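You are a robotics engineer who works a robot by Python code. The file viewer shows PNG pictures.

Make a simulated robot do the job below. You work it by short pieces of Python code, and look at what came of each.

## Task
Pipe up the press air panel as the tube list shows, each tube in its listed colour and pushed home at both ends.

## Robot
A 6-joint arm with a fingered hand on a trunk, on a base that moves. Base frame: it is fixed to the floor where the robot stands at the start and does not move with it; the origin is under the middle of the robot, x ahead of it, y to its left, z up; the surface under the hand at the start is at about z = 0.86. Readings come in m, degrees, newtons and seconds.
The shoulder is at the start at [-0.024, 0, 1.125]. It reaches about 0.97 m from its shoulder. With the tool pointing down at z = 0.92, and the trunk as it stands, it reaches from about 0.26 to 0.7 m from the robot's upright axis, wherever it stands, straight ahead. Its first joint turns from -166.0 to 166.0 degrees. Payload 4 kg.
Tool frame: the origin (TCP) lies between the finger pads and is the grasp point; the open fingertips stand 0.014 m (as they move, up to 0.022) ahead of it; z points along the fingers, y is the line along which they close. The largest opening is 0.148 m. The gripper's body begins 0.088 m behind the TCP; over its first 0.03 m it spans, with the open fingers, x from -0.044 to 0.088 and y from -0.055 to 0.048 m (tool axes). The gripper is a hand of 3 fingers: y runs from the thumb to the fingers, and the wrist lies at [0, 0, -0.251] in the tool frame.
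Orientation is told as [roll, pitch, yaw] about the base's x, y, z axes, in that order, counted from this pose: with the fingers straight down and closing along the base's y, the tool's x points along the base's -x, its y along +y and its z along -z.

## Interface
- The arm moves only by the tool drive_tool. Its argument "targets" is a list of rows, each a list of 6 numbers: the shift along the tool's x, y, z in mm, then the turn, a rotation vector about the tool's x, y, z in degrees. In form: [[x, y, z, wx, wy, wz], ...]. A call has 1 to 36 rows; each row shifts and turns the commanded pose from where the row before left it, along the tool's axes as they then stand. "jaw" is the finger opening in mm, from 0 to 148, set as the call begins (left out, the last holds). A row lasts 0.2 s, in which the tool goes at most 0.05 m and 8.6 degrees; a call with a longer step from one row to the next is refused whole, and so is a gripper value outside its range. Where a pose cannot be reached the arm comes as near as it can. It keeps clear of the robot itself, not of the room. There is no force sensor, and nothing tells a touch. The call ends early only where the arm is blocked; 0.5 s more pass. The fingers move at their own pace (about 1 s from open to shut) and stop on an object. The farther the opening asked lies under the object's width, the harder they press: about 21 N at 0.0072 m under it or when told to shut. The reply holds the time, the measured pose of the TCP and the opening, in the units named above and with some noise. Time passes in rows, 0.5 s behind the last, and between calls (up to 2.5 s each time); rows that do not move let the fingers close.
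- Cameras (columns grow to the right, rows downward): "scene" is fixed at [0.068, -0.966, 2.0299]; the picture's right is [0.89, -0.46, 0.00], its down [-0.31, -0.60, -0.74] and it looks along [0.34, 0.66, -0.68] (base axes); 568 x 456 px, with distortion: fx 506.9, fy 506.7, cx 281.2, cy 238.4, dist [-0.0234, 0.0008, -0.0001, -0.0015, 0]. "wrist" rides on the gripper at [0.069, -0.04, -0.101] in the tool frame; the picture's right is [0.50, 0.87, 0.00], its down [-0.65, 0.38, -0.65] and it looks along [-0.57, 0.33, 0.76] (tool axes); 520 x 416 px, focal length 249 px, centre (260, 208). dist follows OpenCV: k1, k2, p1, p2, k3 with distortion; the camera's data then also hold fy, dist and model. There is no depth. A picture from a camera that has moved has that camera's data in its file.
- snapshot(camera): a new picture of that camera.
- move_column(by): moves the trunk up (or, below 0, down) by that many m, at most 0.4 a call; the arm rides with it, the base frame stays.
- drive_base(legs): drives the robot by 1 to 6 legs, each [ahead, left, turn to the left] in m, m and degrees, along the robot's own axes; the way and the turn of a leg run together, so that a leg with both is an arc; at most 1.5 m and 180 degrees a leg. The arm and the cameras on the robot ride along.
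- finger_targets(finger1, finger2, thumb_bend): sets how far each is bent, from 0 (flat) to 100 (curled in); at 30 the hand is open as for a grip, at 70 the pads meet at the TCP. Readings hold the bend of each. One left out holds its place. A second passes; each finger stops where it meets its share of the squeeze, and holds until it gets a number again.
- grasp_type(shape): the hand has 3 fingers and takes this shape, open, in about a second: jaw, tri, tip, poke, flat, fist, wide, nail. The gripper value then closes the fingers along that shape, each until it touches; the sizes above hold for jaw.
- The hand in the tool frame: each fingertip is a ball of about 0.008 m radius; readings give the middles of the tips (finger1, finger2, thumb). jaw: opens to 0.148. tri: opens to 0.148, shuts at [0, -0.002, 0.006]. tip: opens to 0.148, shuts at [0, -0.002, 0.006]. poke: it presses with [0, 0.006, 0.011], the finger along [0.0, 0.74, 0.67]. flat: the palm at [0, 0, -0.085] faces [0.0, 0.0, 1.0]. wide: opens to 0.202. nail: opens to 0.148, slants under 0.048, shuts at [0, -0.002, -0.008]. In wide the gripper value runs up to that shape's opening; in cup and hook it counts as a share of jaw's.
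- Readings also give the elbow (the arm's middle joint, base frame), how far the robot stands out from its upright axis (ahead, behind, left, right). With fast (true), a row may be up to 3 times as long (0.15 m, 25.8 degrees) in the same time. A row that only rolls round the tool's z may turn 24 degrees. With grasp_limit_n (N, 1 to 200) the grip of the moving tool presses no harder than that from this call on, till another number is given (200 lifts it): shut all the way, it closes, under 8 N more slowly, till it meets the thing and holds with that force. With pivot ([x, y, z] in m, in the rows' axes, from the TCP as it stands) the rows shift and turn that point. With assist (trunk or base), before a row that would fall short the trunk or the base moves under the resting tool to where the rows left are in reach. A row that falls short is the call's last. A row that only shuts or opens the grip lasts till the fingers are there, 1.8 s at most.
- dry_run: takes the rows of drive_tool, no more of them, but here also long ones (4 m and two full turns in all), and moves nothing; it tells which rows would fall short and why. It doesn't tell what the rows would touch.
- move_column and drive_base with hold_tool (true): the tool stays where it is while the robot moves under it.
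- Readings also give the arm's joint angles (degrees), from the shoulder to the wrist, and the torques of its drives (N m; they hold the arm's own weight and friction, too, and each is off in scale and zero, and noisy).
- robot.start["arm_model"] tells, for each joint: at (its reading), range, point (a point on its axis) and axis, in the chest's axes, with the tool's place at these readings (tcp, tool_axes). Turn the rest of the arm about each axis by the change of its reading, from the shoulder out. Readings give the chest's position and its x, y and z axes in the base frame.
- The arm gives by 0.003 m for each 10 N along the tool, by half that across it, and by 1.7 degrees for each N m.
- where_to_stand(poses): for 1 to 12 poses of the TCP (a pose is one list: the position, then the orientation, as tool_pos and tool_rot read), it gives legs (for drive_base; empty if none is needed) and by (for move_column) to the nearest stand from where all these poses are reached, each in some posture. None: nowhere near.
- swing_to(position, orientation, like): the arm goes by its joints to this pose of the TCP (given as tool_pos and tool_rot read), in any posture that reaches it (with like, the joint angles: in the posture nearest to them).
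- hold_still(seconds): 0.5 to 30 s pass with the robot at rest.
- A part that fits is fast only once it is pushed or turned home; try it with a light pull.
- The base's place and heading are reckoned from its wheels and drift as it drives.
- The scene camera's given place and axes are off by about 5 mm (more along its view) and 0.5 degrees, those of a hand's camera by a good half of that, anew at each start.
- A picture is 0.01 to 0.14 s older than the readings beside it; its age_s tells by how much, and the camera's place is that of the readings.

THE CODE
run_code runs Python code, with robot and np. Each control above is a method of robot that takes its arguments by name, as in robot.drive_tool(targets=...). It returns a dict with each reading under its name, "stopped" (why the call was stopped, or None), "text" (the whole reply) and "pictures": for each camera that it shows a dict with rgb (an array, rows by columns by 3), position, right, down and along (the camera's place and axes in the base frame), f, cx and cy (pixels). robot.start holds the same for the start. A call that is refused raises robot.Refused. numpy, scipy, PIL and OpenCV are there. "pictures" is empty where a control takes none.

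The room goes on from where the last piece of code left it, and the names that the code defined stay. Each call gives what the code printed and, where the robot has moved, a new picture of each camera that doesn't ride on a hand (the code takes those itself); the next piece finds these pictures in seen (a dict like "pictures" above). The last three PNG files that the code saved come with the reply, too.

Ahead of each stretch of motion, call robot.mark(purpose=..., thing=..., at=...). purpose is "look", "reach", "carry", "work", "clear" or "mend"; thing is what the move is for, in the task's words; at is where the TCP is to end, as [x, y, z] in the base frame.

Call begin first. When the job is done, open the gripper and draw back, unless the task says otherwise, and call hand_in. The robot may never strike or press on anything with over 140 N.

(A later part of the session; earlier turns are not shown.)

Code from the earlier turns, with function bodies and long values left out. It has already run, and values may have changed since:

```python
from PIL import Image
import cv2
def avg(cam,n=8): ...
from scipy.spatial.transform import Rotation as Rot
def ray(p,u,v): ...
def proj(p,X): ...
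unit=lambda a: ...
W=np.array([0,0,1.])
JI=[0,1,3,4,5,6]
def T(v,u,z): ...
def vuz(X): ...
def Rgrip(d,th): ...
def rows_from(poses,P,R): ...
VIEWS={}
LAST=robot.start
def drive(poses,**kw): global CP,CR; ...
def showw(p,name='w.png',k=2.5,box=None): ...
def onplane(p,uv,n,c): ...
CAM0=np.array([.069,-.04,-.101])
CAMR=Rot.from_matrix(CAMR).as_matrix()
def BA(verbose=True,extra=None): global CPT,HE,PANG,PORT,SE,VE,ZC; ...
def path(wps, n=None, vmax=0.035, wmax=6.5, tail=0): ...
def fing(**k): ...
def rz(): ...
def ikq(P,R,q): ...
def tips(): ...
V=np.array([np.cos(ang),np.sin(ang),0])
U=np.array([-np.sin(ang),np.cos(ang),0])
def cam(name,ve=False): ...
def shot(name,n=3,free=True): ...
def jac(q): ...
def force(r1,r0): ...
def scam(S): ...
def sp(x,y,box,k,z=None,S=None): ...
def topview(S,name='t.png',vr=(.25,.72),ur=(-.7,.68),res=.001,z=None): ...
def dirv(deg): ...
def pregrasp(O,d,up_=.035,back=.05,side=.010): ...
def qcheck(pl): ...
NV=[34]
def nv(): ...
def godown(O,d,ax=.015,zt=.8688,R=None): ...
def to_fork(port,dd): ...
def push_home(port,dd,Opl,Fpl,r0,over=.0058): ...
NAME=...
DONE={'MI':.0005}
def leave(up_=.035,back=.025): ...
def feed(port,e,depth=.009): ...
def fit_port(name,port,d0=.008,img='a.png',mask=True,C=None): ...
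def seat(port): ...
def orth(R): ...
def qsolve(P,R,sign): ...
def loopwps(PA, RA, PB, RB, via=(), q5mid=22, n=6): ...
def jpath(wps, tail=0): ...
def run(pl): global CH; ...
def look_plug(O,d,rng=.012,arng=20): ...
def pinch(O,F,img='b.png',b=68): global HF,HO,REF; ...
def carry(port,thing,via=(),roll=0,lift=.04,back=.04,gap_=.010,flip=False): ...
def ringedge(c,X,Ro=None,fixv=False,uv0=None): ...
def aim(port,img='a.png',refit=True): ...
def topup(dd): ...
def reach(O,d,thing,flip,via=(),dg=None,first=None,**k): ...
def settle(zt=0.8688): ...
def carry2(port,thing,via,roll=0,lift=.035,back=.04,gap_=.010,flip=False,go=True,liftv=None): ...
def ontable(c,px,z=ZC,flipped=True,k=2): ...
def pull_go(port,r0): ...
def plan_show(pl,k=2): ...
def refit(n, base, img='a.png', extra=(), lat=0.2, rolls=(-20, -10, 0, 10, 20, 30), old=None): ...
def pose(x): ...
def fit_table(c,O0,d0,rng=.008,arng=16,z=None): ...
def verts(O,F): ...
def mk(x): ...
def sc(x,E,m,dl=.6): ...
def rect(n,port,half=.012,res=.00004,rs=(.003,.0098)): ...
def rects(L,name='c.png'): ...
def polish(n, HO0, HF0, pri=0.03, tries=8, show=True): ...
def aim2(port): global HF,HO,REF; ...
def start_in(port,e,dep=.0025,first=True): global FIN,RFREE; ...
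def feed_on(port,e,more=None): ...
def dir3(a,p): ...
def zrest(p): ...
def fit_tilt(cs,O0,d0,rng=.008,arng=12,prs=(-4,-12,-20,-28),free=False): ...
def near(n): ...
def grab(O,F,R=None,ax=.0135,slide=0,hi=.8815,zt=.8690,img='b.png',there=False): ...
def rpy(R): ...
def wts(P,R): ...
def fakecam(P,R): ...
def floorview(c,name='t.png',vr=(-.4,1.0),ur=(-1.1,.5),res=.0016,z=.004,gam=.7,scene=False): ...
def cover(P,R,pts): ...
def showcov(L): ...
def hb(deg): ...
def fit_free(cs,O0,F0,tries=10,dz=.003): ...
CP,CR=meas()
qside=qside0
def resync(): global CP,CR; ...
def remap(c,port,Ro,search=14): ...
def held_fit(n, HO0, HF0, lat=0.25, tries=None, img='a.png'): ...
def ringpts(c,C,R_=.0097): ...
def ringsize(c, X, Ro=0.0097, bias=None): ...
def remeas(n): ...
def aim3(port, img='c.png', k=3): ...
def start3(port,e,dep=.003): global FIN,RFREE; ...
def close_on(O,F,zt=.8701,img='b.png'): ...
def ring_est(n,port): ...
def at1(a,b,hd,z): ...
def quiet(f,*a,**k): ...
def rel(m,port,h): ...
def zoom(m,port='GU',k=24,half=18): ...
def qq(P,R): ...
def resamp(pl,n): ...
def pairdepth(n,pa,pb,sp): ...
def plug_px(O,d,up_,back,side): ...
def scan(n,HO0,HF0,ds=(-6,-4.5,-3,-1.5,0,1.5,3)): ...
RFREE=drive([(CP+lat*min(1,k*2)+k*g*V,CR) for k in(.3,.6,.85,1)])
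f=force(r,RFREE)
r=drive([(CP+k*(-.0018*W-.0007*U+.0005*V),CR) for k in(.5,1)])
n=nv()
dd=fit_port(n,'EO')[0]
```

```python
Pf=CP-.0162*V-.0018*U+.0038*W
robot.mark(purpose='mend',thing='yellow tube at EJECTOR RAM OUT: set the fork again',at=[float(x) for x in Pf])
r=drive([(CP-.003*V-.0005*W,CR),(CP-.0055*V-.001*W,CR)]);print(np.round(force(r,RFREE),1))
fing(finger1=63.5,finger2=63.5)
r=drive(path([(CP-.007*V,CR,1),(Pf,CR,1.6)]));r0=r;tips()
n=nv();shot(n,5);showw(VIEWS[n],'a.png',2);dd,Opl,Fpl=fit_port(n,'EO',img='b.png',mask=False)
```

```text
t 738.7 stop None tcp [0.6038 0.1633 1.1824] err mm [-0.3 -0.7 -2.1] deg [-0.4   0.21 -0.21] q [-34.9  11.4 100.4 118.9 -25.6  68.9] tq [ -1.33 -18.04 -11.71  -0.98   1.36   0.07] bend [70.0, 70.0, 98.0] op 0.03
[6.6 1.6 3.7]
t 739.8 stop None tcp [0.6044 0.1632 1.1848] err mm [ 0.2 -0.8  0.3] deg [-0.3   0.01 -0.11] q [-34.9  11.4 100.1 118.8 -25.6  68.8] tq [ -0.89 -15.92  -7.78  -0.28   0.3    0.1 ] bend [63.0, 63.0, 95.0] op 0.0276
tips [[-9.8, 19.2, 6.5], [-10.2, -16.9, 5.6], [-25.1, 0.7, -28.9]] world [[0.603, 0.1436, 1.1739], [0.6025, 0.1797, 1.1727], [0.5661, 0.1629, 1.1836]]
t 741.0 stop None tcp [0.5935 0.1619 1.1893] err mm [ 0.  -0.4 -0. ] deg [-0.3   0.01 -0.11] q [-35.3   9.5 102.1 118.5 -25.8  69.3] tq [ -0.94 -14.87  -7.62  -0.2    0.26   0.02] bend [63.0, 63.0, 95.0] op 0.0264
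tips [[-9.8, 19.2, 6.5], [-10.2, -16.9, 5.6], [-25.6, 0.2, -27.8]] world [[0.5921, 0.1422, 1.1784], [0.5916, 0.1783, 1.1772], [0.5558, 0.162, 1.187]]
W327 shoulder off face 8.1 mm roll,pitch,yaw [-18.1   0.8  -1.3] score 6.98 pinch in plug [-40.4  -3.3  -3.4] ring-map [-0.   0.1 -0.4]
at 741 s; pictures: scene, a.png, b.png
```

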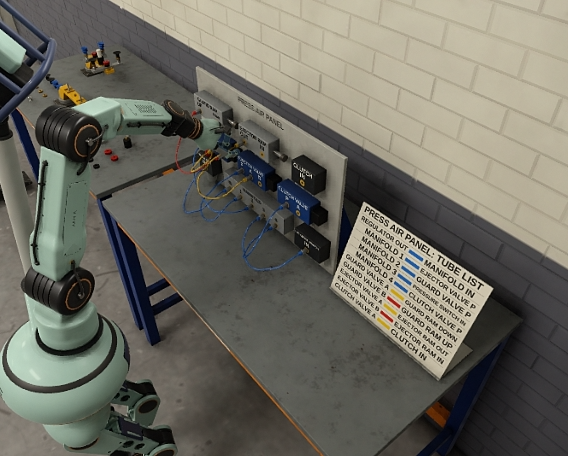

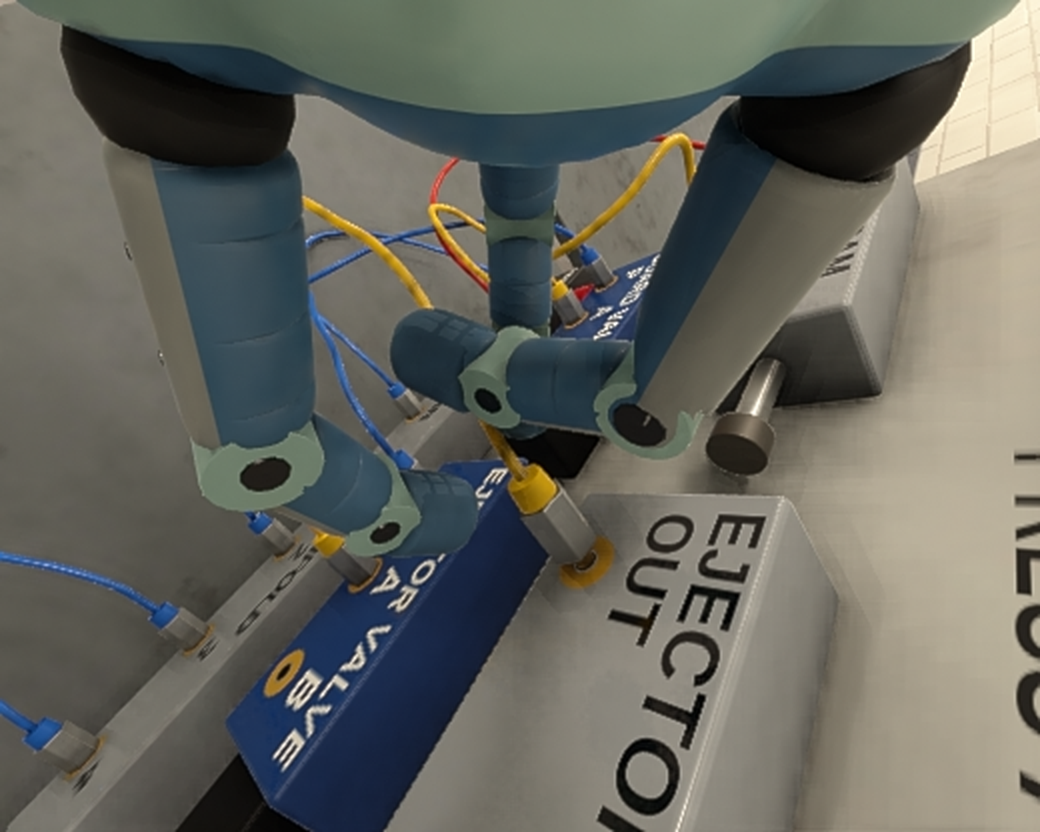

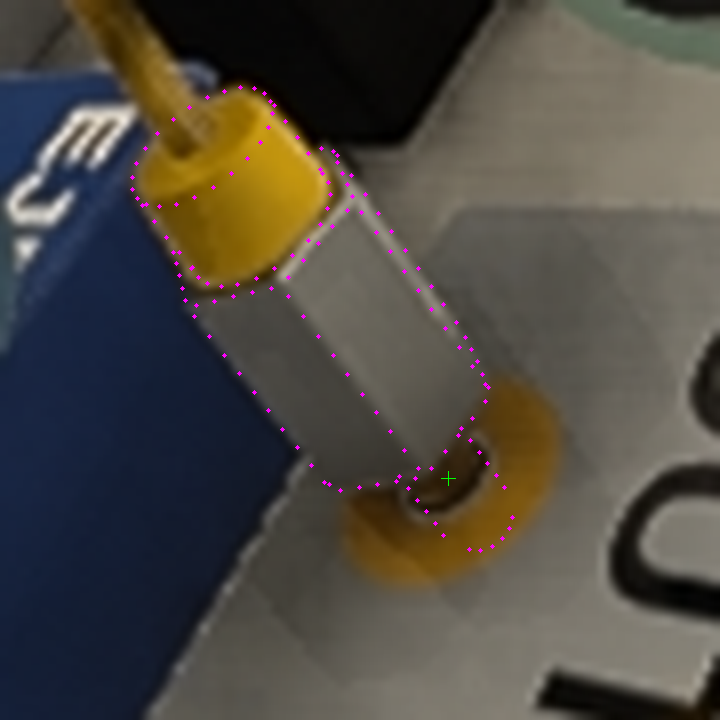

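```python
r0=drive([(CP+k*(-.0015*V+.0015*U+.0002*W),CR) for k in(.6,1)])
fing(finger1=70,finger2=70)
n=nv();shot(n,5);dd,Opl,Fpl=fit_port(n,'EO',img='c.png');showw(VIEWS[n],'a.png',2)
P,R=cam(n)['T'];mid=P+R@np.mean(LAST['fingertips'][:2],0);print('fork - collar rear',np.round(vuz(mid-(Opl-.028*Fpl[:,0]))*1000,1),'fork - port',np.round(vuz(mid-PORT['EO'])*1000,1))
```

```text
t 741.9 stop None tcp [0.5923 0.163  1.1888] err mm [ 0.3 -0.7 -0.7] deg [-0.3   0.01 -0.11] q [-35.5   9.4 102.2 118.3 -26.   69.7] tq [ -1.15 -15.06  -7.5   -0.23   0.31   0.08] bend [63.0, 63.0, 95.0] op 0.0266
t 743.2 stop None tcp [0.5923 0.1631 1.1889] err mm [ 0.4 -0.6 -0.6] deg [-0.3   0.01 -0.11] q [-35.5   9.4 102.2 118.3 -26.   69.6] tq [ -0.75 -14.94  -7.68  -0.28   0.35   0.1 ] bend [69.0, 69.0, 96.0] op 0.0257
tips [[-4.0, 7.6, 5.8], [-3.5, -7.5, 5.6], [-25.6, 0.2, -27.8]] world [[0.5942, 0.1552, 1.1824], [0.5945, 0.1703, 1.1824], [0.5546, 0.1633, 1.1866]]
W328 shoulder off face 8.0 mm roll,pitch,yaw [-17.4   0.5  -0. ] score 6.57 pinch in plug [-38.5   0.3   1.9] ring-map [-0.  -0.1 -0.4]
fork - collar rear [-10.4   0.3   2. ] fork - port [-46.5   0.3   1.9]
at 743 s; pictures: scene, c.png, a.png
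```

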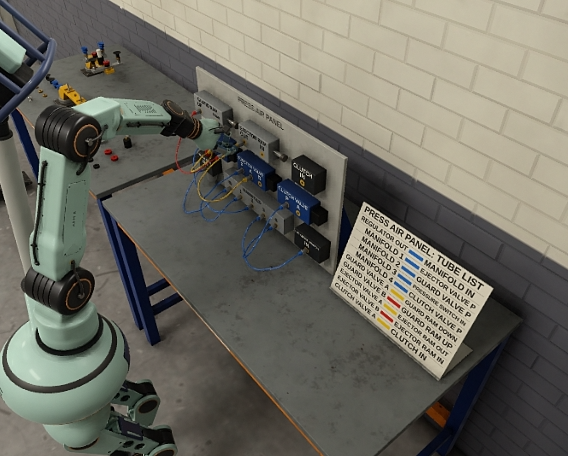

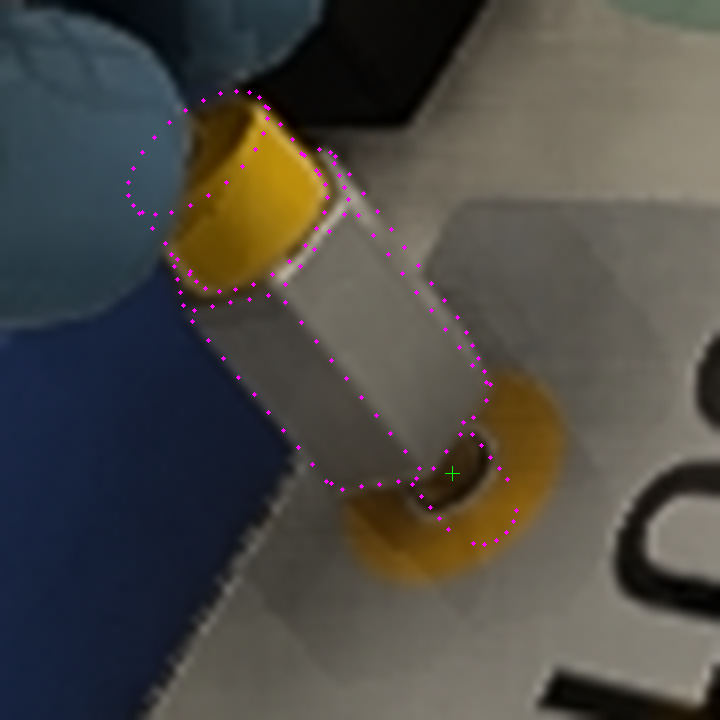

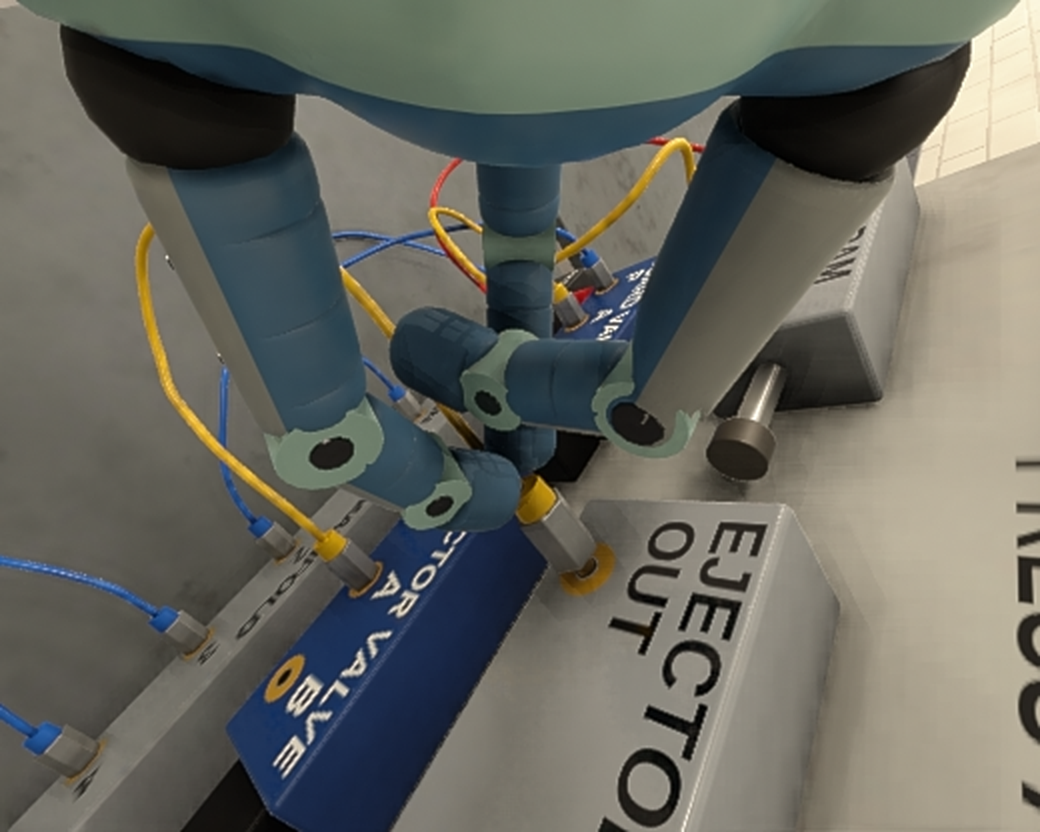

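```python
robot.mark(purpose='work',thing='push the tube home in '+NAME['EO'],at=[float(x) for x in CP+.012*V])
D=.0385-.035+dd+.0058
r=drive([(CP+k*D*V-.0007*W*min(1,4*k),CR) for k in(.2,.42,.62,.8,.93,1)]);print('push %.1f mm, force'%(D*1000),np.round(force(r,r0),1));tips()
n=nv();shot(n,4,free=False);dd=fit_port(n,'EO',img='b.png')[0]
```

```text
t 744.7 stop None tcp [0.6027 0.1624 1.1893] err mm [-6.6 -1.3  0.5] deg [-0.4   0.21 -0.01] q [-34.8  11.1  99.7 121.  -26.   66.5] tq [  1.96 -14.7  -11.63  -1.14   1.22   0.06] bend [70.0, 70.0, 98.0] op 0.028
push 17.3 mm, force [15.5 -0.6 -0.1]
tips [[-2.8, 7.3, 5.8], [-3.1, -7.1, 6.3], [-24.9, 0.4, -30.8]] world [[0.6053, 0.1549, 1.1838], [0.6057, 0.1692, 1.1826], [0.5631, 0.1625, 1.1896]]
W329 shoulder off face 0.2 mm roll,pitch,yaw [-20.9  -1.    0.5] score 6.32 pinch in plug [-35.1   0.2   4.1] ring-map [-0.  -0.  -1.1]
at 745 s; pictures: scene, b.png
```

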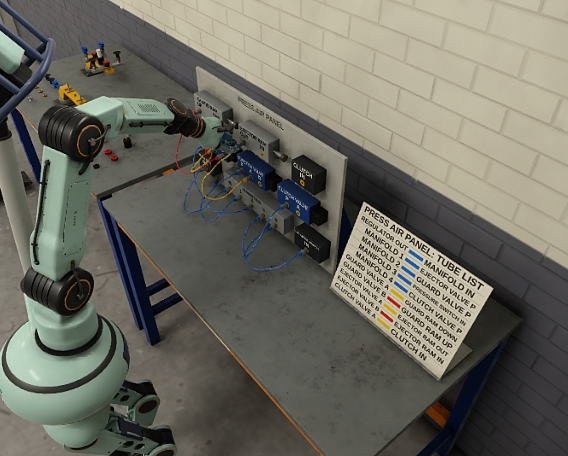

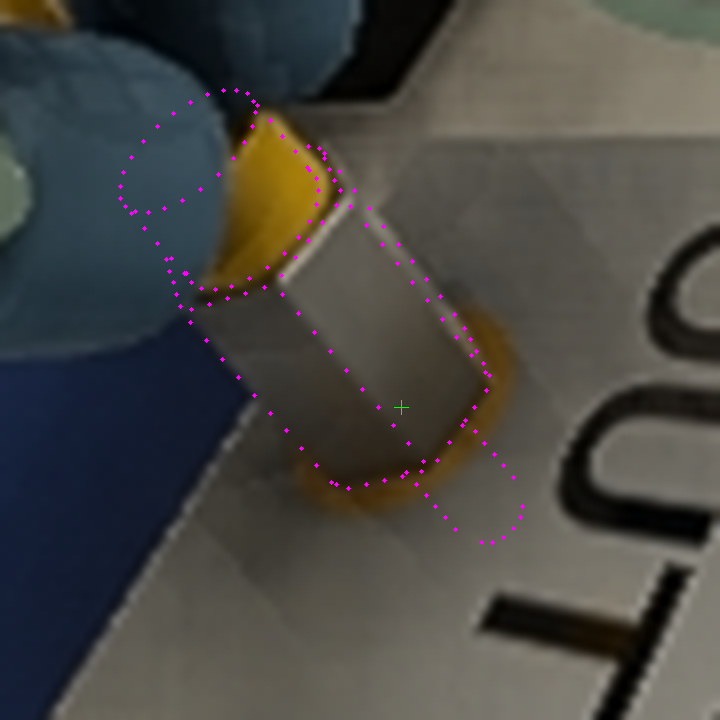

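```python
r=drive([(CP-k*V,CR) for k in(.005,.0095)]);fing(finger1=66,finger2=66)
r0=drive([(CP-k*W,CR) for k in(.002,.0035)]);fing(finger1=70,finger2=70)
robot.mark(purpose='clear',thing='tube at '+NAME['EO'],at=[float(x) for x in CP-.006*V])
r=drive([(CP-k*V,CR) for k in(.003,.006)]);print('pull',np.round(force(r,r0),1));tips()
fing(finger1=62.7,finger2=62.7)
n=nv();shot(n,4);DONE['EO']=fit_port(n,'EO',mask=False)[0];showw(VIEWS[n],'b.png',2)
```

```text
t 745.5 stop None tcp [0.6003 0.1613 1.1888] err mm [ 0.5 -2.4 -0. ] deg [-0.2   0.01 -0.11] q [-35.   10.4 100.8 119.4 -25.8  68.3] tq [ -0.66 -14.72  -7.08  -0.31   0.37   0.15] bend [69.0, 69.0, 98.0] op 0.0252
t 746.6 stop None tcp [0.6    0.1613 1.1886] err mm [ 0.2 -2.5 -0.2] deg [-0.3   0.01 -0.11] q [-35.   10.4 100.9 119.3 -25.8  68.3] tq [ -1.07 -15.21  -7.89  -0.29   0.35   0.09] bend [66.0, 66.0, 95.0] op 0.0262
tips [[-8.1, 12.8, 6.7], [-8.5, -12.9, 5.9], [-24.5, 0.5, -28.8]] world [[0.5999, 0.1481, 1.1786], [0.5994, 0.1738, 1.1778], [0.5622, 0.1612, 1.1878]]
t 747.3 stop None tcp [0.6005 0.1615 1.1852] err mm [ 0.7 -2.3 -0.1] deg [-0.3   0.01 -0.11] q [-35.   10.6 101.2 118.3 -25.5  69.4] tq [ -0.92 -15.44  -7.53  -0.31   0.37   0.11] bend [66.0, 66.0, 95.0] op 0.0252
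t 748.6 stop None tcp [0.6004 0.1616 1.1853] err mm [ 0.6 -2.1 -0. ] deg [-0.3   0.01 -0.11] q [-35.   10.6 101.2 118.4 -25.5  69.4] tq [ -0.7  -15.37  -7.86  -0.33   0.35   0.09] bend [70.0, 69.0, 96.0] op 0.0268
tips [[-4.3, 7.2, 5.9], [-5.7, -7.9, 6.5], [-24.2, 0.8, -29.7]] world [[0.6021, 0.1541, 1.1785], [0.6019, 0.1691, 1.1765], [0.5621, 0.1613, 1.1853]]
t 749.5 stop None tcp [0.595  0.161  1.1868] err mm [ 1.3 -2.7  1.5] deg [-0.2   0.01 -0.11] q [-35.3   9.9 102.2 117.6 -25.6  70.3] tq [ -1.02 -14.71  -7.92  -0.2    0.23   0.04] bend [70.0, 69.0, 97.0] op 0.0291
pull [-0.6 -0.2 -0.2]
tips [[-4.3, 7.2, 5.9], [-3.9, -7.8, 5.3], [-24.8, -0.8, -31.3]] world [[0.5968, 0.1535, 1.18], [0.5968, 0.1685, 1.1801], [0.5551, 0.1623, 1.1873]]
t 750.6 stop None tcp [0.5952 0.1611 1.1866] err mm [ 1.4 -2.7  1.3] deg [-0.3   0.01 -0.11] q [-35.3   9.9 102.2 117.7 -25.6  70.3] tq [ -0.82 -15.2   -7.8   -0.28   0.33   0.08] bend [62.0, 62.0, 97.0] op 0.0301
tips [[-11.2, 18.9, 5.8], [-11.0, -18.8, 5.7], [-24.8, -0.8, -31.3]] world [[0.5923, 0.1417, 1.175], [0.5928, 0.1794, 1.1737], [0.5552, 0.1624, 1.1871]]
W330 shoulder off face 0.1 mm roll,pitch,yaw [-18.6  -0.8  -0.6] score 6.91 pinch in plug [-48.7  -0.9  -6.5] ring-map [-0.   0.1 -0.4]
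at 751 s; pictures: scene, a.png, b.png
```

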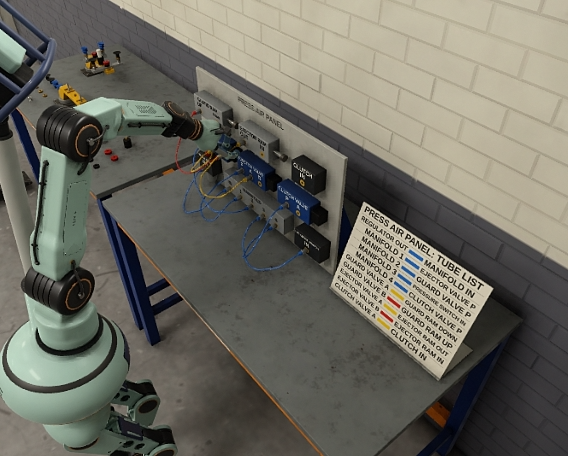

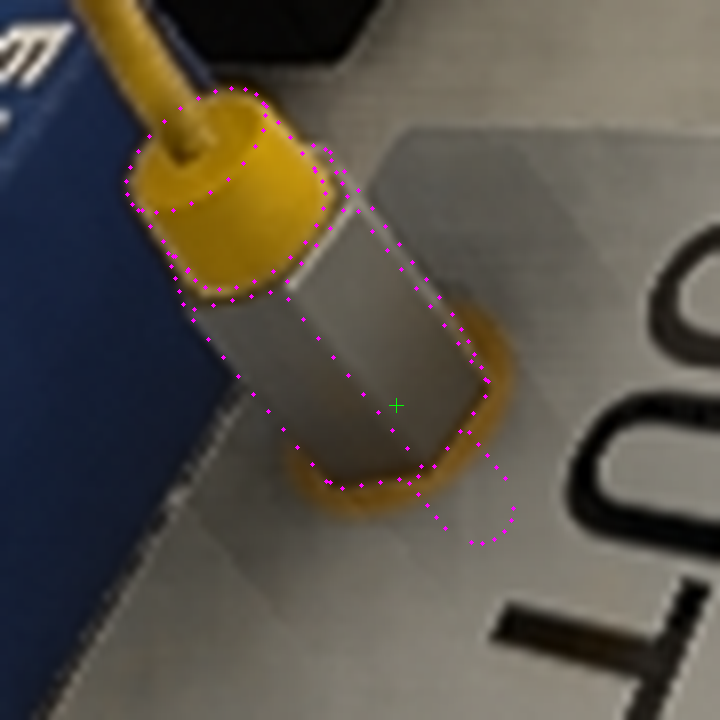

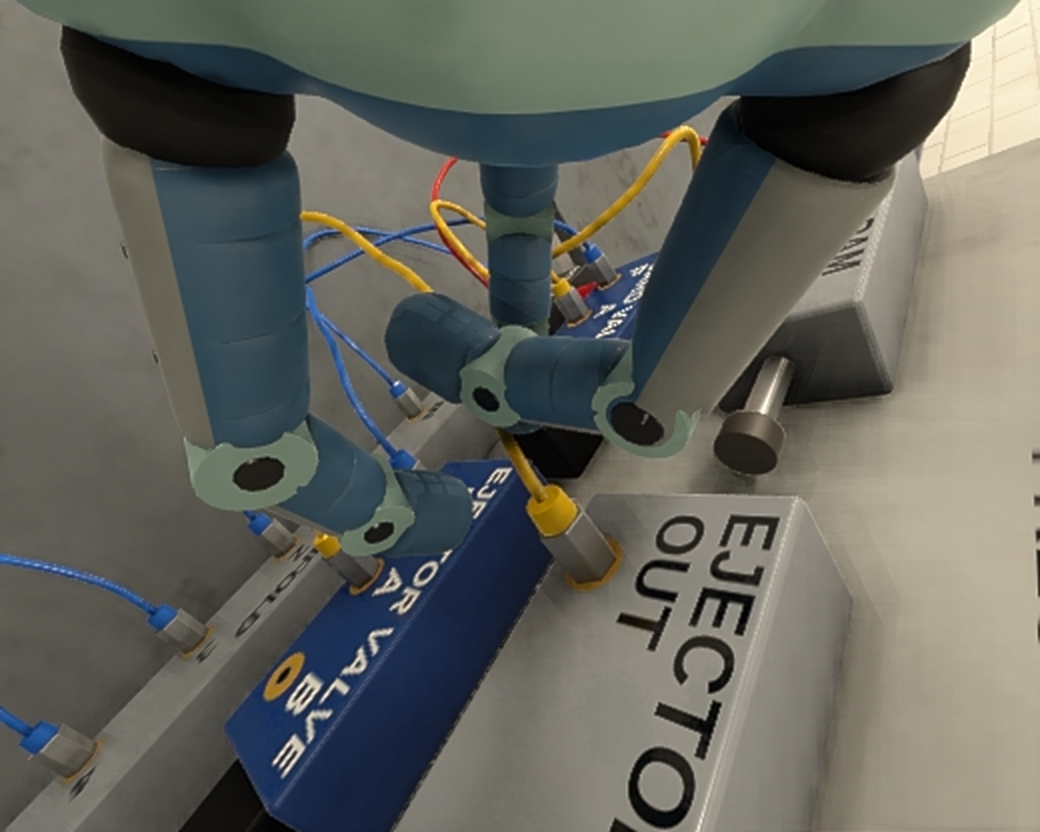

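```python
S=avg('scene',6);cs=scam(S)
for nme,px in(('TL',(196.5,67)),('TR',(346,157)),('BR',(334,271))):
    print(nme,[np.round(vuz(onplane(cs,np.array(px,float),V,v)),3).tolist() for v in(.68,.695)])
for nme,px in(('list TL',(363,202)),('list TR',(493,289))):
    print(nme,[np.round(vuz(onplane(cs,np.array(px,float),V,v)),3).tolist() for v in(.70,.74,.78)])
print('table back',np.round(vuz(onplane(cs,np.array((522,320.)),W,.86)),3))
Image.fromarray(np.clip(S['rgb'],0,255).astype(np.uint8)[140:400,300:560]).resize((1040,1040),Image.BICUBIC).save('a.png')
print(LAST['trunk travel left (down, up)'],LAST['stands out'],np.round(vuz(np.array(LAST['chest position'])),3))
```

```text
TL [[0.68, 0.485, 1.304], [0.695, 0.512, 1.291]]
TR [[0.68, -0.227, 1.31], [0.695, -0.213, 1.296]]
BR [[0.68, -0.226, 0.888], [0.695, -0.213, 0.867]]
list TL [[0.7, -0.286, 1.189], [0.74, -0.253, 1.149], [0.78, -0.221, 1.109]]
list TR [[0.7, -0.687, 1.19], [0.74, -0.674, 1.15], [0.78, -0.66, 1.11]]
table back [ 0.99  -0.702  0.86 ]
[-0.275, 0.042] [0.571, 0.278, 0.349, 0.26] [-0.061  0.011  1.13 ]
at 751 s; pictures: a.png
```

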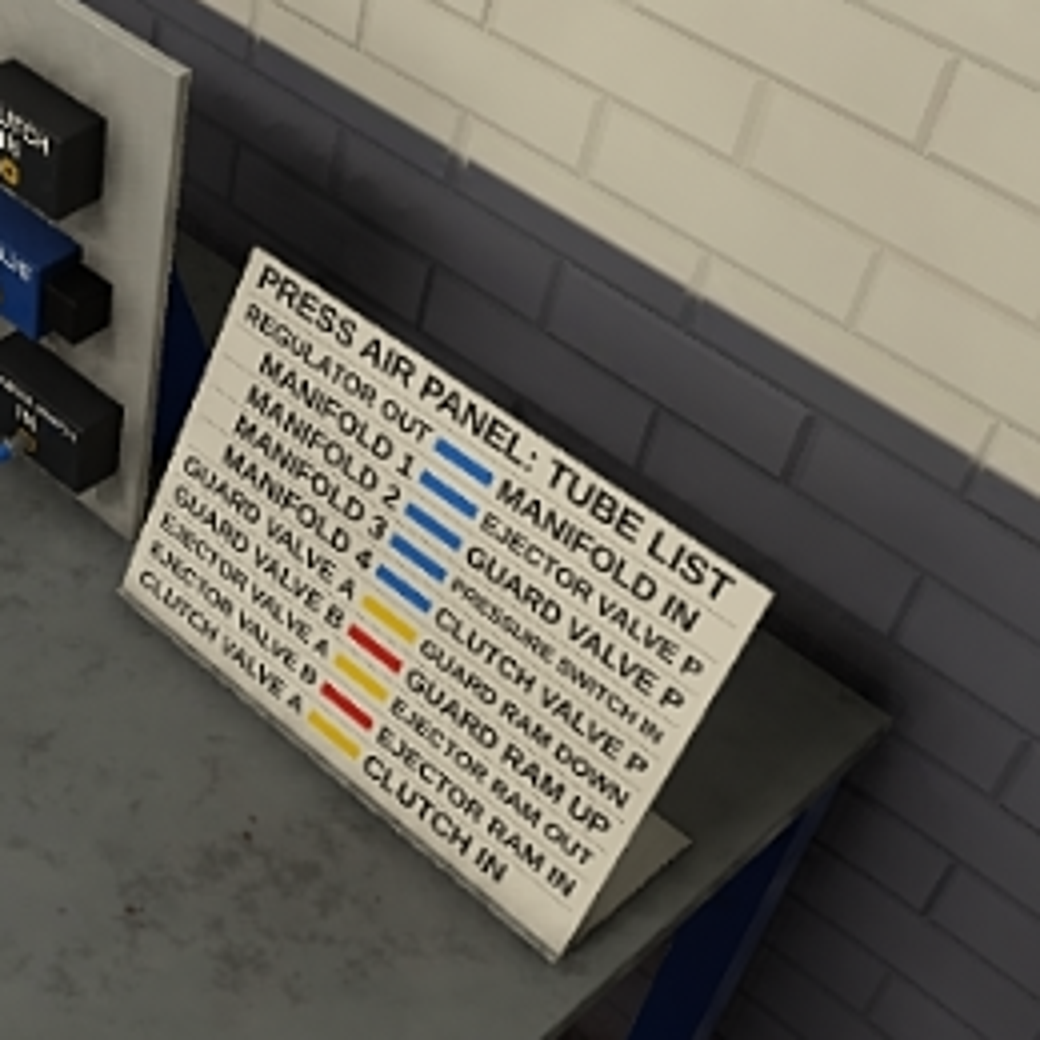

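```python
HM=np.zeros((832,1040),np.uint8)
for poly in([(0,0),(1040,0),(970,60),(890,190),(700,430),(640,465),(480,435),(385,330),(480,320),(480,165),(305,150),(315,420),(475,480),(460,555),(340,560),(185,490),(95,150),(0,10)],): cv2.fillPoly(HM,[np.array(poly)],1)
HM=HM[::2,::2][::-1,::-1]
gv,gu=np.meshgrid(np.arange(.73,.99,.02),np.arange(-.69,.58,.02),indexing='ij');GX=gv.reshape(-1,1)*V+gu.reshape(-1,1)*U+.865*W
c0=dict(cam('W330'))
def vis(P,R):
    Rc=R@CAMR;cp=P+R@CAM0;c0.update(position=cp,right=Rc[:,0],down=Rc[:,1],along=Rc[:,2]);uv=proj(c0,GX);ok=((GX-cp)@Rc[:,2]>.02)&(uv[:,0]>3)&(uv[:,0]<516)&(uv[:,1]>3)&(uv[:,1]<412)
    iu=np.round(uv).astype(int).clip(0,[519,415]);ok&=HM[iu[:,1],iu[:,0]]==0
    a=vuz(cp);G=np.stack([gv.ravel(),gu.ravel(),np.full(gv.size,.865)],1)
    for vp,zt,u0,u1 in((.705,1.30,-.22,.51),(.745,1.15,-.68,-.25)):
        if a[0]<vp:
            t=(vp-a[0])/(G[:,0]-a[0]);X=a+t[:,None]*(G-a);ok&=~((t>0)&(t<1)&(X[:,2]<zt)&(X[:,1]>u0)&(X[:,1]<u1))
    return ok
res=[];q_now=ikq(CP,CR,LAST['joint angles'])
for u in(.2,.05,-.1,-.25):
  for v in(.72,.76,.80):
    for z in(1.36,1.41):
      for th in(45,55,65,75):
        for hd in(-45,-25,-5,15):
          for ro in(-60,-40,-20,0,20):
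            R=Rot.from_rotvec(dirv(hd)*np.radians(ro)).as_matrix()@Rgrip(dirv(hd),th);P=T(v,u,z)
            w=P-.251*R[:,2]
            if np.linalg.norm(w-np.array([-.024,0,1.125]))>.715: continue
            res.append((vis(P,R).mean(),u,v,z,th,hd,ro))
res.sort(reverse=True)
for x in res[:14]:
    _,u,v,z,th,hd,ro=x;R=Rot.from_rotvec(dirv(hd)*np.radians(ro)).as_matrix()@Rgrip(dirv(hd),th);P=T(v,u,z);print(np.round(x,2),np.round(vuz(P+R@CAM0),2),qq(P,R))
```

```text
[ 0.38 -0.1   0.76  1.36 55.   -5.    0.  ] [ 0.69 -0.16  1.45] [[-4, 31, 39, 3, 47, 176], [-4, 31, 39, -177, -47, -4]]
[  0.38   0.05   0.76   1.36  65.   -25.   -20.  ] [0.68 0.05 1.46] [[-30, 39, 35, -60, 61, -139], [-30, 39, 35, 120, -61, 41]]
[ 0.37  0.05  0.72  1.36 45.   15.    0.  ] [ 0.7  -0.03  1.46] [[-13, 31, 33, 9, 64, 165], [-13, 31, 33, -171, -64, -15]]
[  0.37  -0.1    0.76   1.41  65.   -25.   -20.  ] [ 0.68 -0.1   1.51] [[-16, 35, 31, -45, 54, -156], [-16, 35, 31, 135, -54, 24]]
[  0.37  -0.1    0.72   1.36  45.    15.   -40.  ] [ 0.68 -0.1   1.48] [[-9, 21, 59, -21, 39, 153], [-9, 21, 59, 159, -39, -27]]
[ 0.36  0.05  0.76  1.36 55.   -5.    0.  ] [ 0.69 -0.01  1.45] [[-20, 31, 41, -16, 48, -164], [-20, 31, 41, 164, -48, 16]]
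[  0.36   0.05   0.76   1.36  55.    -5.   -40.  ] [0.7  0.06 1.47] [[-29, 36, 38, -54, 57, -169], [-29, 36, 38, 126, -57, 11]]
[  0.36  -0.1    0.76   1.36  65.   -25.   -20.  ] [ 0.68 -0.1   1.46] [[-16, 31, 48, -53, 46, -144], [-16, 31, 48, 127, -46, 36]]
[  0.36  -0.1    0.76   1.36  45.    15.   -40.  ] [ 0.72 -0.1   1.48] [[-9, 30, 42, -18, 45, 150], [-9, 30, 42, 162, -45, -30]]
[ 0.36 -0.1   0.76  1.41 65.   -5.    0.  ] [ 0.68 -0.16  1.49] [[-4, 26, 46, 4, 35, 175], [-4, 26, 46, -175, -35, -5]]
[  0.36  -0.1    0.76   1.36  55.   -25.     0.  ] [ 0.68 -0.14  1.45] [[-11, 36, 31, -25, 56, -152], [-11, 36, 31, 155, -56, 28]]
[  0.36   0.05   0.76   1.36  55.    -5.   -20.  ] [0.7  0.02 1.47] [[-25, 34, 37, -35, 54, -166], [-25, 34, 37, 145, -53, 14]]
[ 0.34 -0.1   0.8   1.41 75.   15.    0.  ] [ 0.73 -0.19  1.47] [[4, 37, 33, 49, 41, 130], [4, 37, 33, -131, -41, -50]]
[  0.34   0.05   0.76   1.36  45.    15.   -40.  ] [0.72 0.05 1.48] [[-25, 33, 37, -34, 53, 167], [-25, 33, 37, 146, -53, -13]]
at 751 s; pictures: none, as the robot has not moved
```

```python
cand=[]
for x in res[:260]:
    _,u,v,z,th,hd,ro=x;R=Rot.from_rotvec(dirv(hd)*np.radians(ro)).as_matrix()@Rgrip(dirv(hd),th);P=T(v,u,z)
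    try:q=qside(P,R,1)[JI]
    except Exception: continue
    if 60<q[3]<156 and q[2]>30 and abs(q[5])<165: cand.append((x,P,R,q,vis(P,R)))
print(len(cand))
prs=sorted(((np.mean(a[4]|b[4])-.0004*np.abs(a[3]-b[3]).sum(),i,j) for i,a in enumerate(cand) for j,b in enumerate(cand) if i<j),reverse=True)
for s,i,j in prs[:6]: print(round(np.mean(cand[i][4]|cand[j][4]),2),np.round(cand[i][0],2),np.round(cand[i][3]),np.round(cand[j][0],2),np.round(cand[j][3]))
s,i,j=prs[0];m=(cand[i][4]*1+cand[j][4]*2).reshape(gv.shape)[::-1,::-1]
print('\n'.join(''.join('.ab#'[k] for k in row) for row in m))
```

```text
115
0.67 [  0.36   0.05   0.76   1.36  55.    -5.   -40.  ] [-29.  36.  38. 126. -57.  11.] [  0.36  -0.1    0.76   1.36  55.   -25.     0.  ] [-11.  36.  31. 155. -56.  28.]
0.67 [  0.36  -0.1    0.76   1.36  55.   -25.     0.  ] [-11.  36.  31. 155. -56.  28.] [  0.34   0.2    0.76   1.36  55.    15.   -60.  ] [-40.  35.  46. 111. -47.   6.]
0.63 [  0.36   0.05   0.76   1.36  55.    -5.   -40.  ] [-29.  36.  38. 126. -57.  11.] [  0.36   0.05   0.76   1.36  55.    -5.   -20.  ] [-25.  34.  37. 145. -53.  14.]
0.64 [  0.36   0.05   0.76   1.36  55.    -5.   -20.  ] [-25.  34.  37. 145. -53.  14.] [  0.34   0.2    0.76   1.36  55.    15.   -60.  ] [-40.  35.  46. 111. -47.   6.]
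0.62 [  0.36   0.05   0.76   1.36  55.    -5.   -20.  ] [-25.  34.  37. 145. -53.  14.] [  0.34   0.05   0.76   1.36  45.    15.   -40.  ] [-25.  33.  37. 146. -53. -13.]
0.62 [  0.37  -0.1    0.76   1.41  65.   -25.   -20.  ] [-16.  35.  31. 135. -54.  24.] [  0.36  -0.1    0.76   1.36  55.   -25.     0.  ] [-11.  36.  31. 155. -56.  28.]
.....bbbbbbbbbbbbbbbb.bbbbbbb..aaa..bbbbbbbb######aaaaaaaaaaaaaa
......bbbbbbbbbbbbbbb.bbbbbbb..aaaa.bbbbbbbbb#####aaaaaaaaaaaaaa
.......bbbbbbbbbbbbbbbbbbbbbb..aaaa.bbbbbbbbb#####aaaaaaaaaaaaaa
........bbbbbbbbbbbbbbbbbbbbb..aaaaabbbbbbbbb#####aaaaaaaaaaaaaa
.........bbbbbbbbbbbbbbbbbbbb..aaaaabbbbbbbbbb####aaaaaaaaaaaaaa
..........bbbbbbbbbbbbbbbbb....aaaaa#bbbbbbbbb###aaaaaaaaaaaaaaa
..........bbbbbbbbbbbbbb..a....aaaa##bbbbbbbbb###aaaaaaaaaaaaaaa
...........bbbbbbbbbbb...aaa...aaaa###bbbbbbbb###aaaaaaaaaaaaaaa
............bbbbbbbb....aaaaaa.aaaa##bbbbbbbbbb##aaaaaaaaaaaaa..
.............bbbbb.....aaaaaaaaaaa##bbbbbbbbb.aaaaaaaaaaaaaaa...
.......................aaaaaaaaaaaa...........aaaa..............
......................aaaaaaaaaaaa..............................
.....................aaaaaaaaaaaa...........aaaaaaaaaaaaa.......
at 751 s; pictures: none, as the robot has not moved
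```

```python
pw=dict(robot.start['pictures']['wrist']);cw=dict(c0);cw.update({k:np.array(pw[k]) for k in('position','right','down','along')})
r1=unit(ray(cw,0.,322.));r2=unit(ray(cs,346.,157.));t=np.linalg.lstsq(np.stack([r1,-r2],1),cs['position']-cw['position'],rcond=None)[0];print(np.round(vuz(cw['position']+t[0]*r1),3),np.round(vuz(cs['position']+t[1]*r2),3))
RA=Rot.from_rotvec(dirv(0)*np.radians(-40)).as_matrix()@Rgrip(dirv(0),57);PA=T(.76,.07,1.385)
RB=Rgrip(dirv(-25),58);PB=T(.765,-.1,1.375)
print(qq(PA,RA),qq(PB,RB),vis(PA,RA).mean(),(vis(PA,RA)|vis(PB,RB)).mean())
pl,QQ=jpath([(CP+.045*W-.015*V,CR,2,1),(T(.585,.14,1.36),None,2,1),(T(.66,.10,1.40),None,1,1),(PA,RA,3,1)]);plan_show(pl,1);print(np.round(QQ[::2]))
print(robot.dry_run(targets=rows_from(pl[:36],CP,CR))['text'])
```

```text
[ 0.688 -0.219  1.293] [ 0.691 -0.217  1.3  ]
[[-29, 33, 40, -50, 52, -173], [-29, 33, 40, 130, -52, 7]] [[-12, 36, 30, -27, 54, -151], [-12, 36, 30, 153, -54, 29]] 0.35096153846153844 0.6129807692307693
rows 14 q min [-37.   2.  40. 120. -52.   7.] max [-29.  33. 102. 130. -26.  68.] end [-29.  33.  40. 130. -52.   7.] pitch [39. 37. 31. 28. 26.]
[0.59  0.164 1.196] wrist [0.395 0.172 1.355] cam [0.536 0.099 1.294] dir -1 pitch 1
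[0.585 0.164 1.211] wrist [0.391 0.172 1.369] cam [0.531 0.099 1.308] dir -1 pitch 1
[0.581 0.162 1.231] wrist [0.386 0.171 1.387] cam [0.527 0.098 1.328] dir 0 pitch 1
[0.58  0.159 1.257] wrist [0.381 0.17  1.409] cam [0.525 0.097 1.356] dir 1 pitch 2
[0.582 0.153 1.289] wrist [0.377 0.168 1.434] cam [0.525 0.096 1.39 ] dir 3 pitch 4
[0.583 0.147 1.324] wrist [0.374 0.166 1.461] cam [0.524 0.095 1.426] dir 4 pitch 6
[0.591 0.138 1.354] wrist [0.377 0.164 1.484] cam [0.53  0.093 1.458] dir 5 pitch 7
[0.612 0.125 1.375] wrist [0.397 0.162 1.499] cam [0.55  0.088 1.481] dir 6 pitch 8
[0.64  0.111 1.389] wrist [0.425 0.159 1.509] cam [0.576 0.083 1.497] dir 5 pitch 8
[0.669 0.098 1.396] wrist [0.454 0.158 1.512] cam [0.604 0.079 1.506] dir 5 pitch 7
[0.697 0.089 1.394] wrist [0.484 0.158 1.508] cam [0.633 0.077 1.506] dir 5 pitch 6
[0.722 0.081 1.391] wrist [0.511 0.158 1.502] cam [0.66  0.076 1.503] dir 5 pitch 6
[0.744 0.075 1.387] wrist [0.533 0.158 1.496] cam [0.681 0.075 1.5  ] dir 5 pitch 5
[0.76  0.07  1.385] wrist [0.549 0.158 1.49 ] cam [0.697 0.074 1.497] dir 5 pitch 5
[0.76  0.07  1.385] wrist [0.549 0.158 1.49 ] cam [0.697 0.074 1.497] dir 5 pitch 5
[[-36.   9. 102. 120. -26.  68.]
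 [-37.   6. 100. 125. -30.  61.]
 [-37.   3.  96. 127. -34.  51.]
 [-37.   2.  89. 128. -38.  39.]
 [-34.   9.  75. 129. -43.  28.]
 [-32.  19.  60. 129. -47.  18.]
 [-30.  29.  46. 129. -51.  10.]]
every row is in reach
fingertips at the last pose, as now bent (base frame): [[0.732, 0.204, 1.387], [0.726, 0.233, 1.362], [0.69, 0.216, 1.382]]
at 751 s; pictures: scene
```

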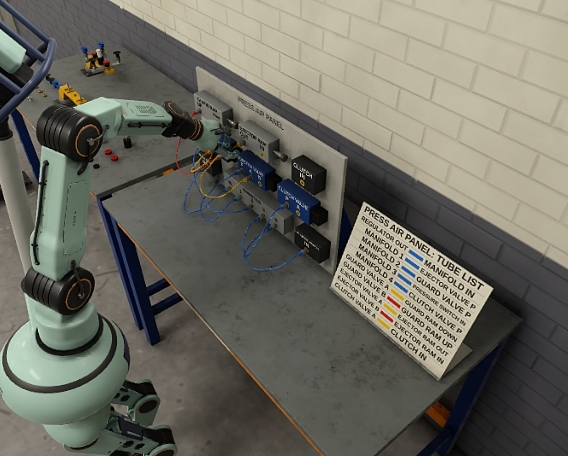

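```python
robot.mark(purpose='look',thing='missing red and yellow tubes, behind the panel',at=[float(x) for x in PA])
r=run(pl)
nA=nv();shot(nA,4);showw(VIEWS[nA],'a.png',2.2)
floorview(cam(nA),'t.png',vr=(.5,1.05),ur=(-.8,.8),res=.0012,z=.865,gam=.6);
```

```text
t 754.1 stop None tcp [0.7568 0.0687 1.3845] err mm [-3.2 -1.3 -0.5] deg [-0.3   0.23 -0.29] q [-29.3  32.3  41.3 128.8 -51.8   7.7] tq [ -1.46 -22.46  -7.69  -0.59   0.73   0.09] bend [62.0, 62.0, 95.0] op 0.0263
at 754 s; pictures: scene, a.png, t.png
```

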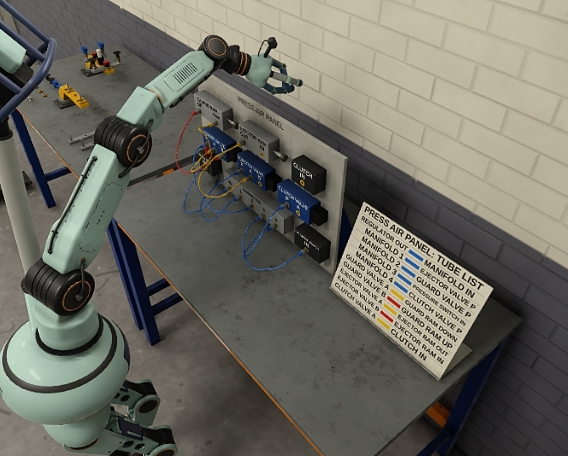

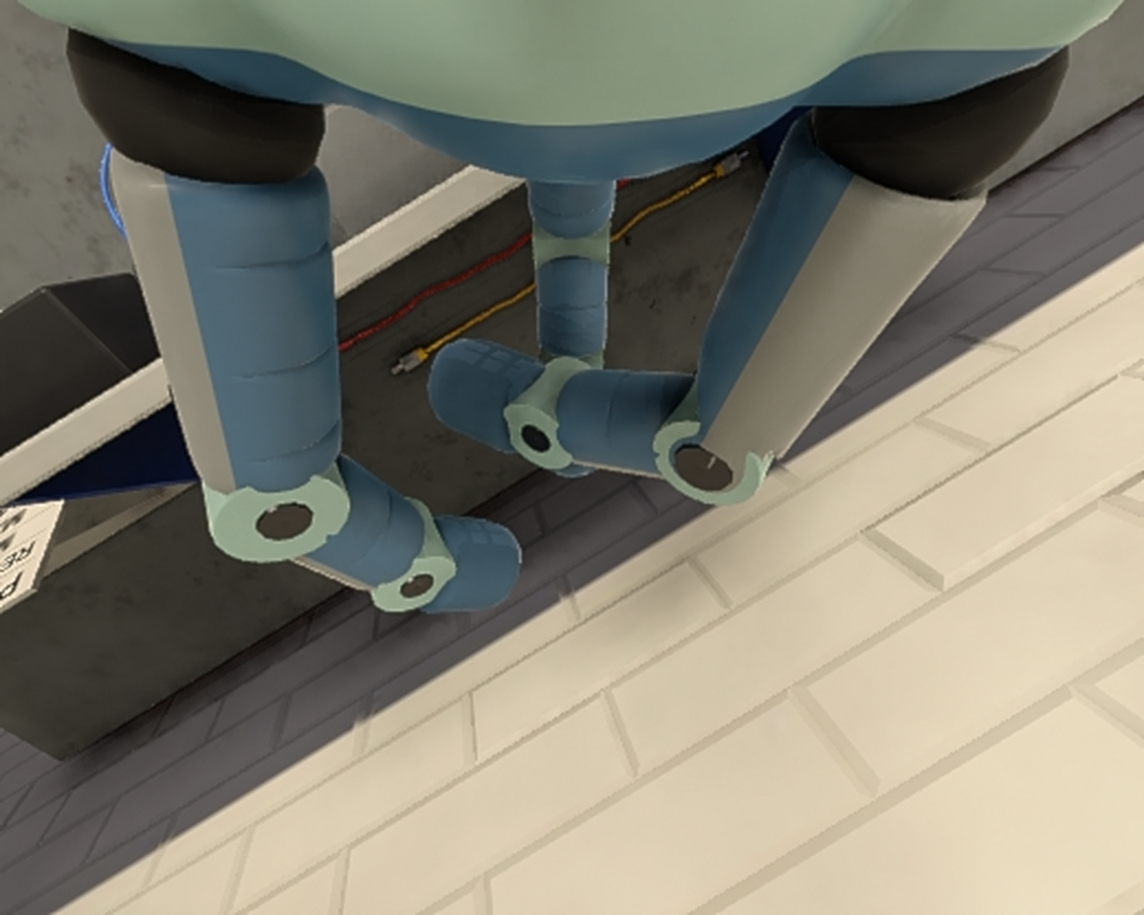

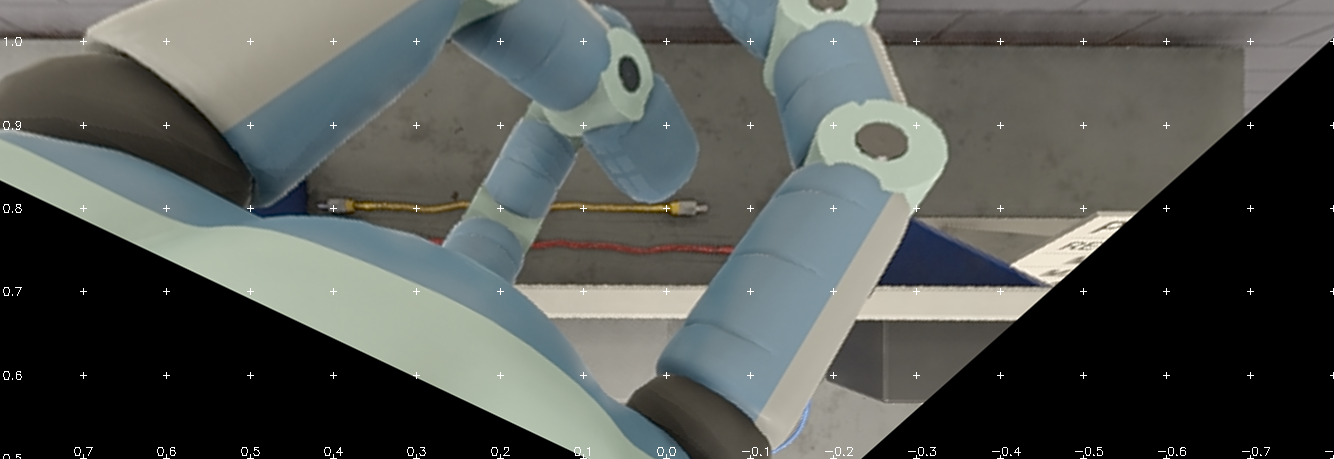

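```python
so=np.array([p['r']['stands out']+[p['r']['time']] for p in VIEWS.values() if 'r' in p and 'stands out' in p['r']]);print(so.min(0),so[np.argmin(so[:,0])])
for k in('W205','W208','W210','W212','W213','W214'):
    if k in VIEWS: r_=VIEWS[k]['r'];print(k,r_['robot x, y, heading'],r_['chest position'],np.round(r_['chest axes'],2).tolist(),r_['stands out'],r_['trunk travel left (down, up)'])
print(robot.start['arm_model'])
roi=((gu.ravel()>-.26)&(gu.ravel()<.06)&(gv.ravel()<.91))
res=[]
for u in(.0,-.08,-.16,-.24):
  for v in(.74,.78,.82):
    for z in(1.36,1.39):
      for th in(45,55,65,75):
        for hd in(-45,-25,-5,15):
          for ro in(-60,-40,-20,0,20):
            R=Rot.from_rotvec(dirv(hd)*np.radians(ro)).as_matrix()@Rgrip(dirv(hd),th);P=T(v,u,z)
            if np.linalg.norm(P-.251*R[:,2]-np.array([-.024,0,1.125]))>.715: continue
            res.append((vis(P,R)[roi].mean(),u,v,z,th,hd,ro))
res.sort(reverse=True)
for x in res[:12]:
    _,u,v,z,th,hd,ro=x;R=Rot.from_rotvec(dirv(hd)*np.radians(ro)).as_matrix()@Rgrip(dirv(hd),th);P=T(v,u,z);print(np.round(x,2),np.round(vuz(P+R@CAM0),2),qq(P,R)[1])
```

```text
[0.26  0.277 0.349 0.26  0.   ] [  0.26    0.278   0.349   0.642 495.1  ]
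W205 [0.001, 0.002, -0.1] [-0.055, -0.0008, 1.1295] [[0.99, 0.0, -0.13], [0.0, 1.0, 0.0], [0.13, 0.0, 0.99]] [0.486, 0.278, 0.349, 0.379] [-0.275, 0.042]
W208 [0.001, 0.002, -0.1] [-0.0549, -0.0008, 1.1295] [[0.99, 0.0, -0.13], [0.0, 1.0, 0.0], [0.13, 0.0, 0.99]] [0.496, 0.278, 0.349, 0.383] [-0.275, 0.042]
W210 [0.001, 0.002, -0.1] [-0.0549, -0.0009, 1.1295] [[0.99, 0.0, -0.13], [0.0, 1.0, 0.0], [0.13, -0.0, 0.99]] [0.326, 0.278, 0.349, 0.404] [-0.275, 0.042]
W212 [-0.0894, -0.1362, -72.5] [-0.101, -0.0989, 0.8566] [[0.29, -0.93, -0.24], [0.95, 0.3, 0.0], [0.07, -0.23, 0.97]] [0.544, 0.307, 0.349, 0.26] [0.0, 0.317]
W213 [-0.0894, -0.1362, -72.5] [-0.101, -0.0989, 0.8566] [[0.29, -0.93, -0.24], [0.95, 0.3, 0.0], [0.07, -0.23, 0.97]] [0.429, 0.307, 0.349, 0.26] [0.0, 0.317]
W214 [-0.0894, -0.1362, -72.5] [-0.101, -0.0989, 0.8566] [[0.29, -0.93, -0.24], [0.95, 0.3, 0.0], [0.07, -0.23, 0.97]] [0.437, 0.307, 0.349, 0.26] [0.0, 0.317]
{'at': [-19.31, -7.95, 0.0, 81.61, -2.52, 99.12, -71.19], 'range': [[-164.0, 164.0], [-84.0, 118.0], [0.0, 0.0], [2.0, 147.0], [-164.0, 164.0], [-115.0, 115.0], [-172.0, 172.0]], 'point': [[0.03, 0.0, -0.1675], [0.03, 0.0, 0.0], [0.0153, -0.0051, 0.1112], [0.0167, -0.0047, 0.3761], [0.1067, 0.0269, 0.4437], [0.3196, 0.1014, 0.5098], [0.3289, 0.1015, 0.4404]], 'axis': [[0.0, 0.0, -1.0], [-0.3306, 0.9438, 0.0], [0.0, 0.0, 0.0], [-0.3306, 0.9438, 0.0], [0.9056, 0.3173, 0.2814], [-0.3187, 0.9469, -0.0421], [0.1328, 0.0006, -0.9911]], 'slides': [False, False, False, False, False, False, False], 'tcp': [0.3529, 0.1016, 0.2613], 'tool_axes': [[-0.9911, 0.001, -0.1328], [0.001, 1.0, 0.0007], [0.1328, 0.0006, -0.9911]]}
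[  0.63  -0.08   0.78   1.39  55.    -5.   -40.  ] [ 0.72 -0.07  1.5 ] [-16, 40, 23, 142, -55, -8]
[  0.63  -0.08   0.78   1.36  65.   -25.   -40.  ] [ 0.71 -0.05  1.46] [-20, 41, 32, 118, -56, 21]
[  0.62  -0.08   0.78   1.36  55.    -5.   -40.  ] [ 0.72 -0.07  1.47] [-16, 35, 38, 137, -48, 0]
[  0.62   0.     0.78   1.36  55.    -5.   -40.  ] [0.72 0.01 1.47] [-23, 39, 32, 132, -55, 5]
[  0.61  -0.08   0.82   1.36  55.    15.   -40.  ] [ 0.76 -0.09  1.47] [-8, 42, 25, 172, -42, -38]
[  0.61  -0.08   0.78   1.39  65.    -5.   -40.  ] [ 0.71 -0.08  1.49] [-13, 28, 50, 135, -32, 4]
[  0.6   -0.08   0.78   1.39  55.    15.   -40.  ] [ 0.72 -0.09  1.5 ] [-8, 30, 42, 171, -37, -38]
[  0.6   -0.24   0.78   1.39  65.    -5.   -20.  ] [ 0.7  -0.27  1.49] [6, 39, 28, -173, -40, -28]
[  0.59  -0.08   0.78   1.36  65.    -5.   -40.  ] [ 0.71 -0.08  1.46] [-13, 27, 56, 128, -29, 12]
[  0.59  -0.16   0.78   1.36  55.    -5.   -20.  ] [ 0.72 -0.19  1.47] [-3, 41, 22, 170, -53, -13]
[  0.58  -0.24   0.78   1.36  65.    -5.   -20.  ] [ 0.7  -0.27  1.46] [6, 35, 40, -172, -31, -30]
[  0.58   0.     0.82   1.36  55.    15.   -40.  ] [ 0.76 -0.01  1.47] [-16, 41, 26, 161, -43, -28]
at 754 s; pictures: none, as the robot has not moved
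```

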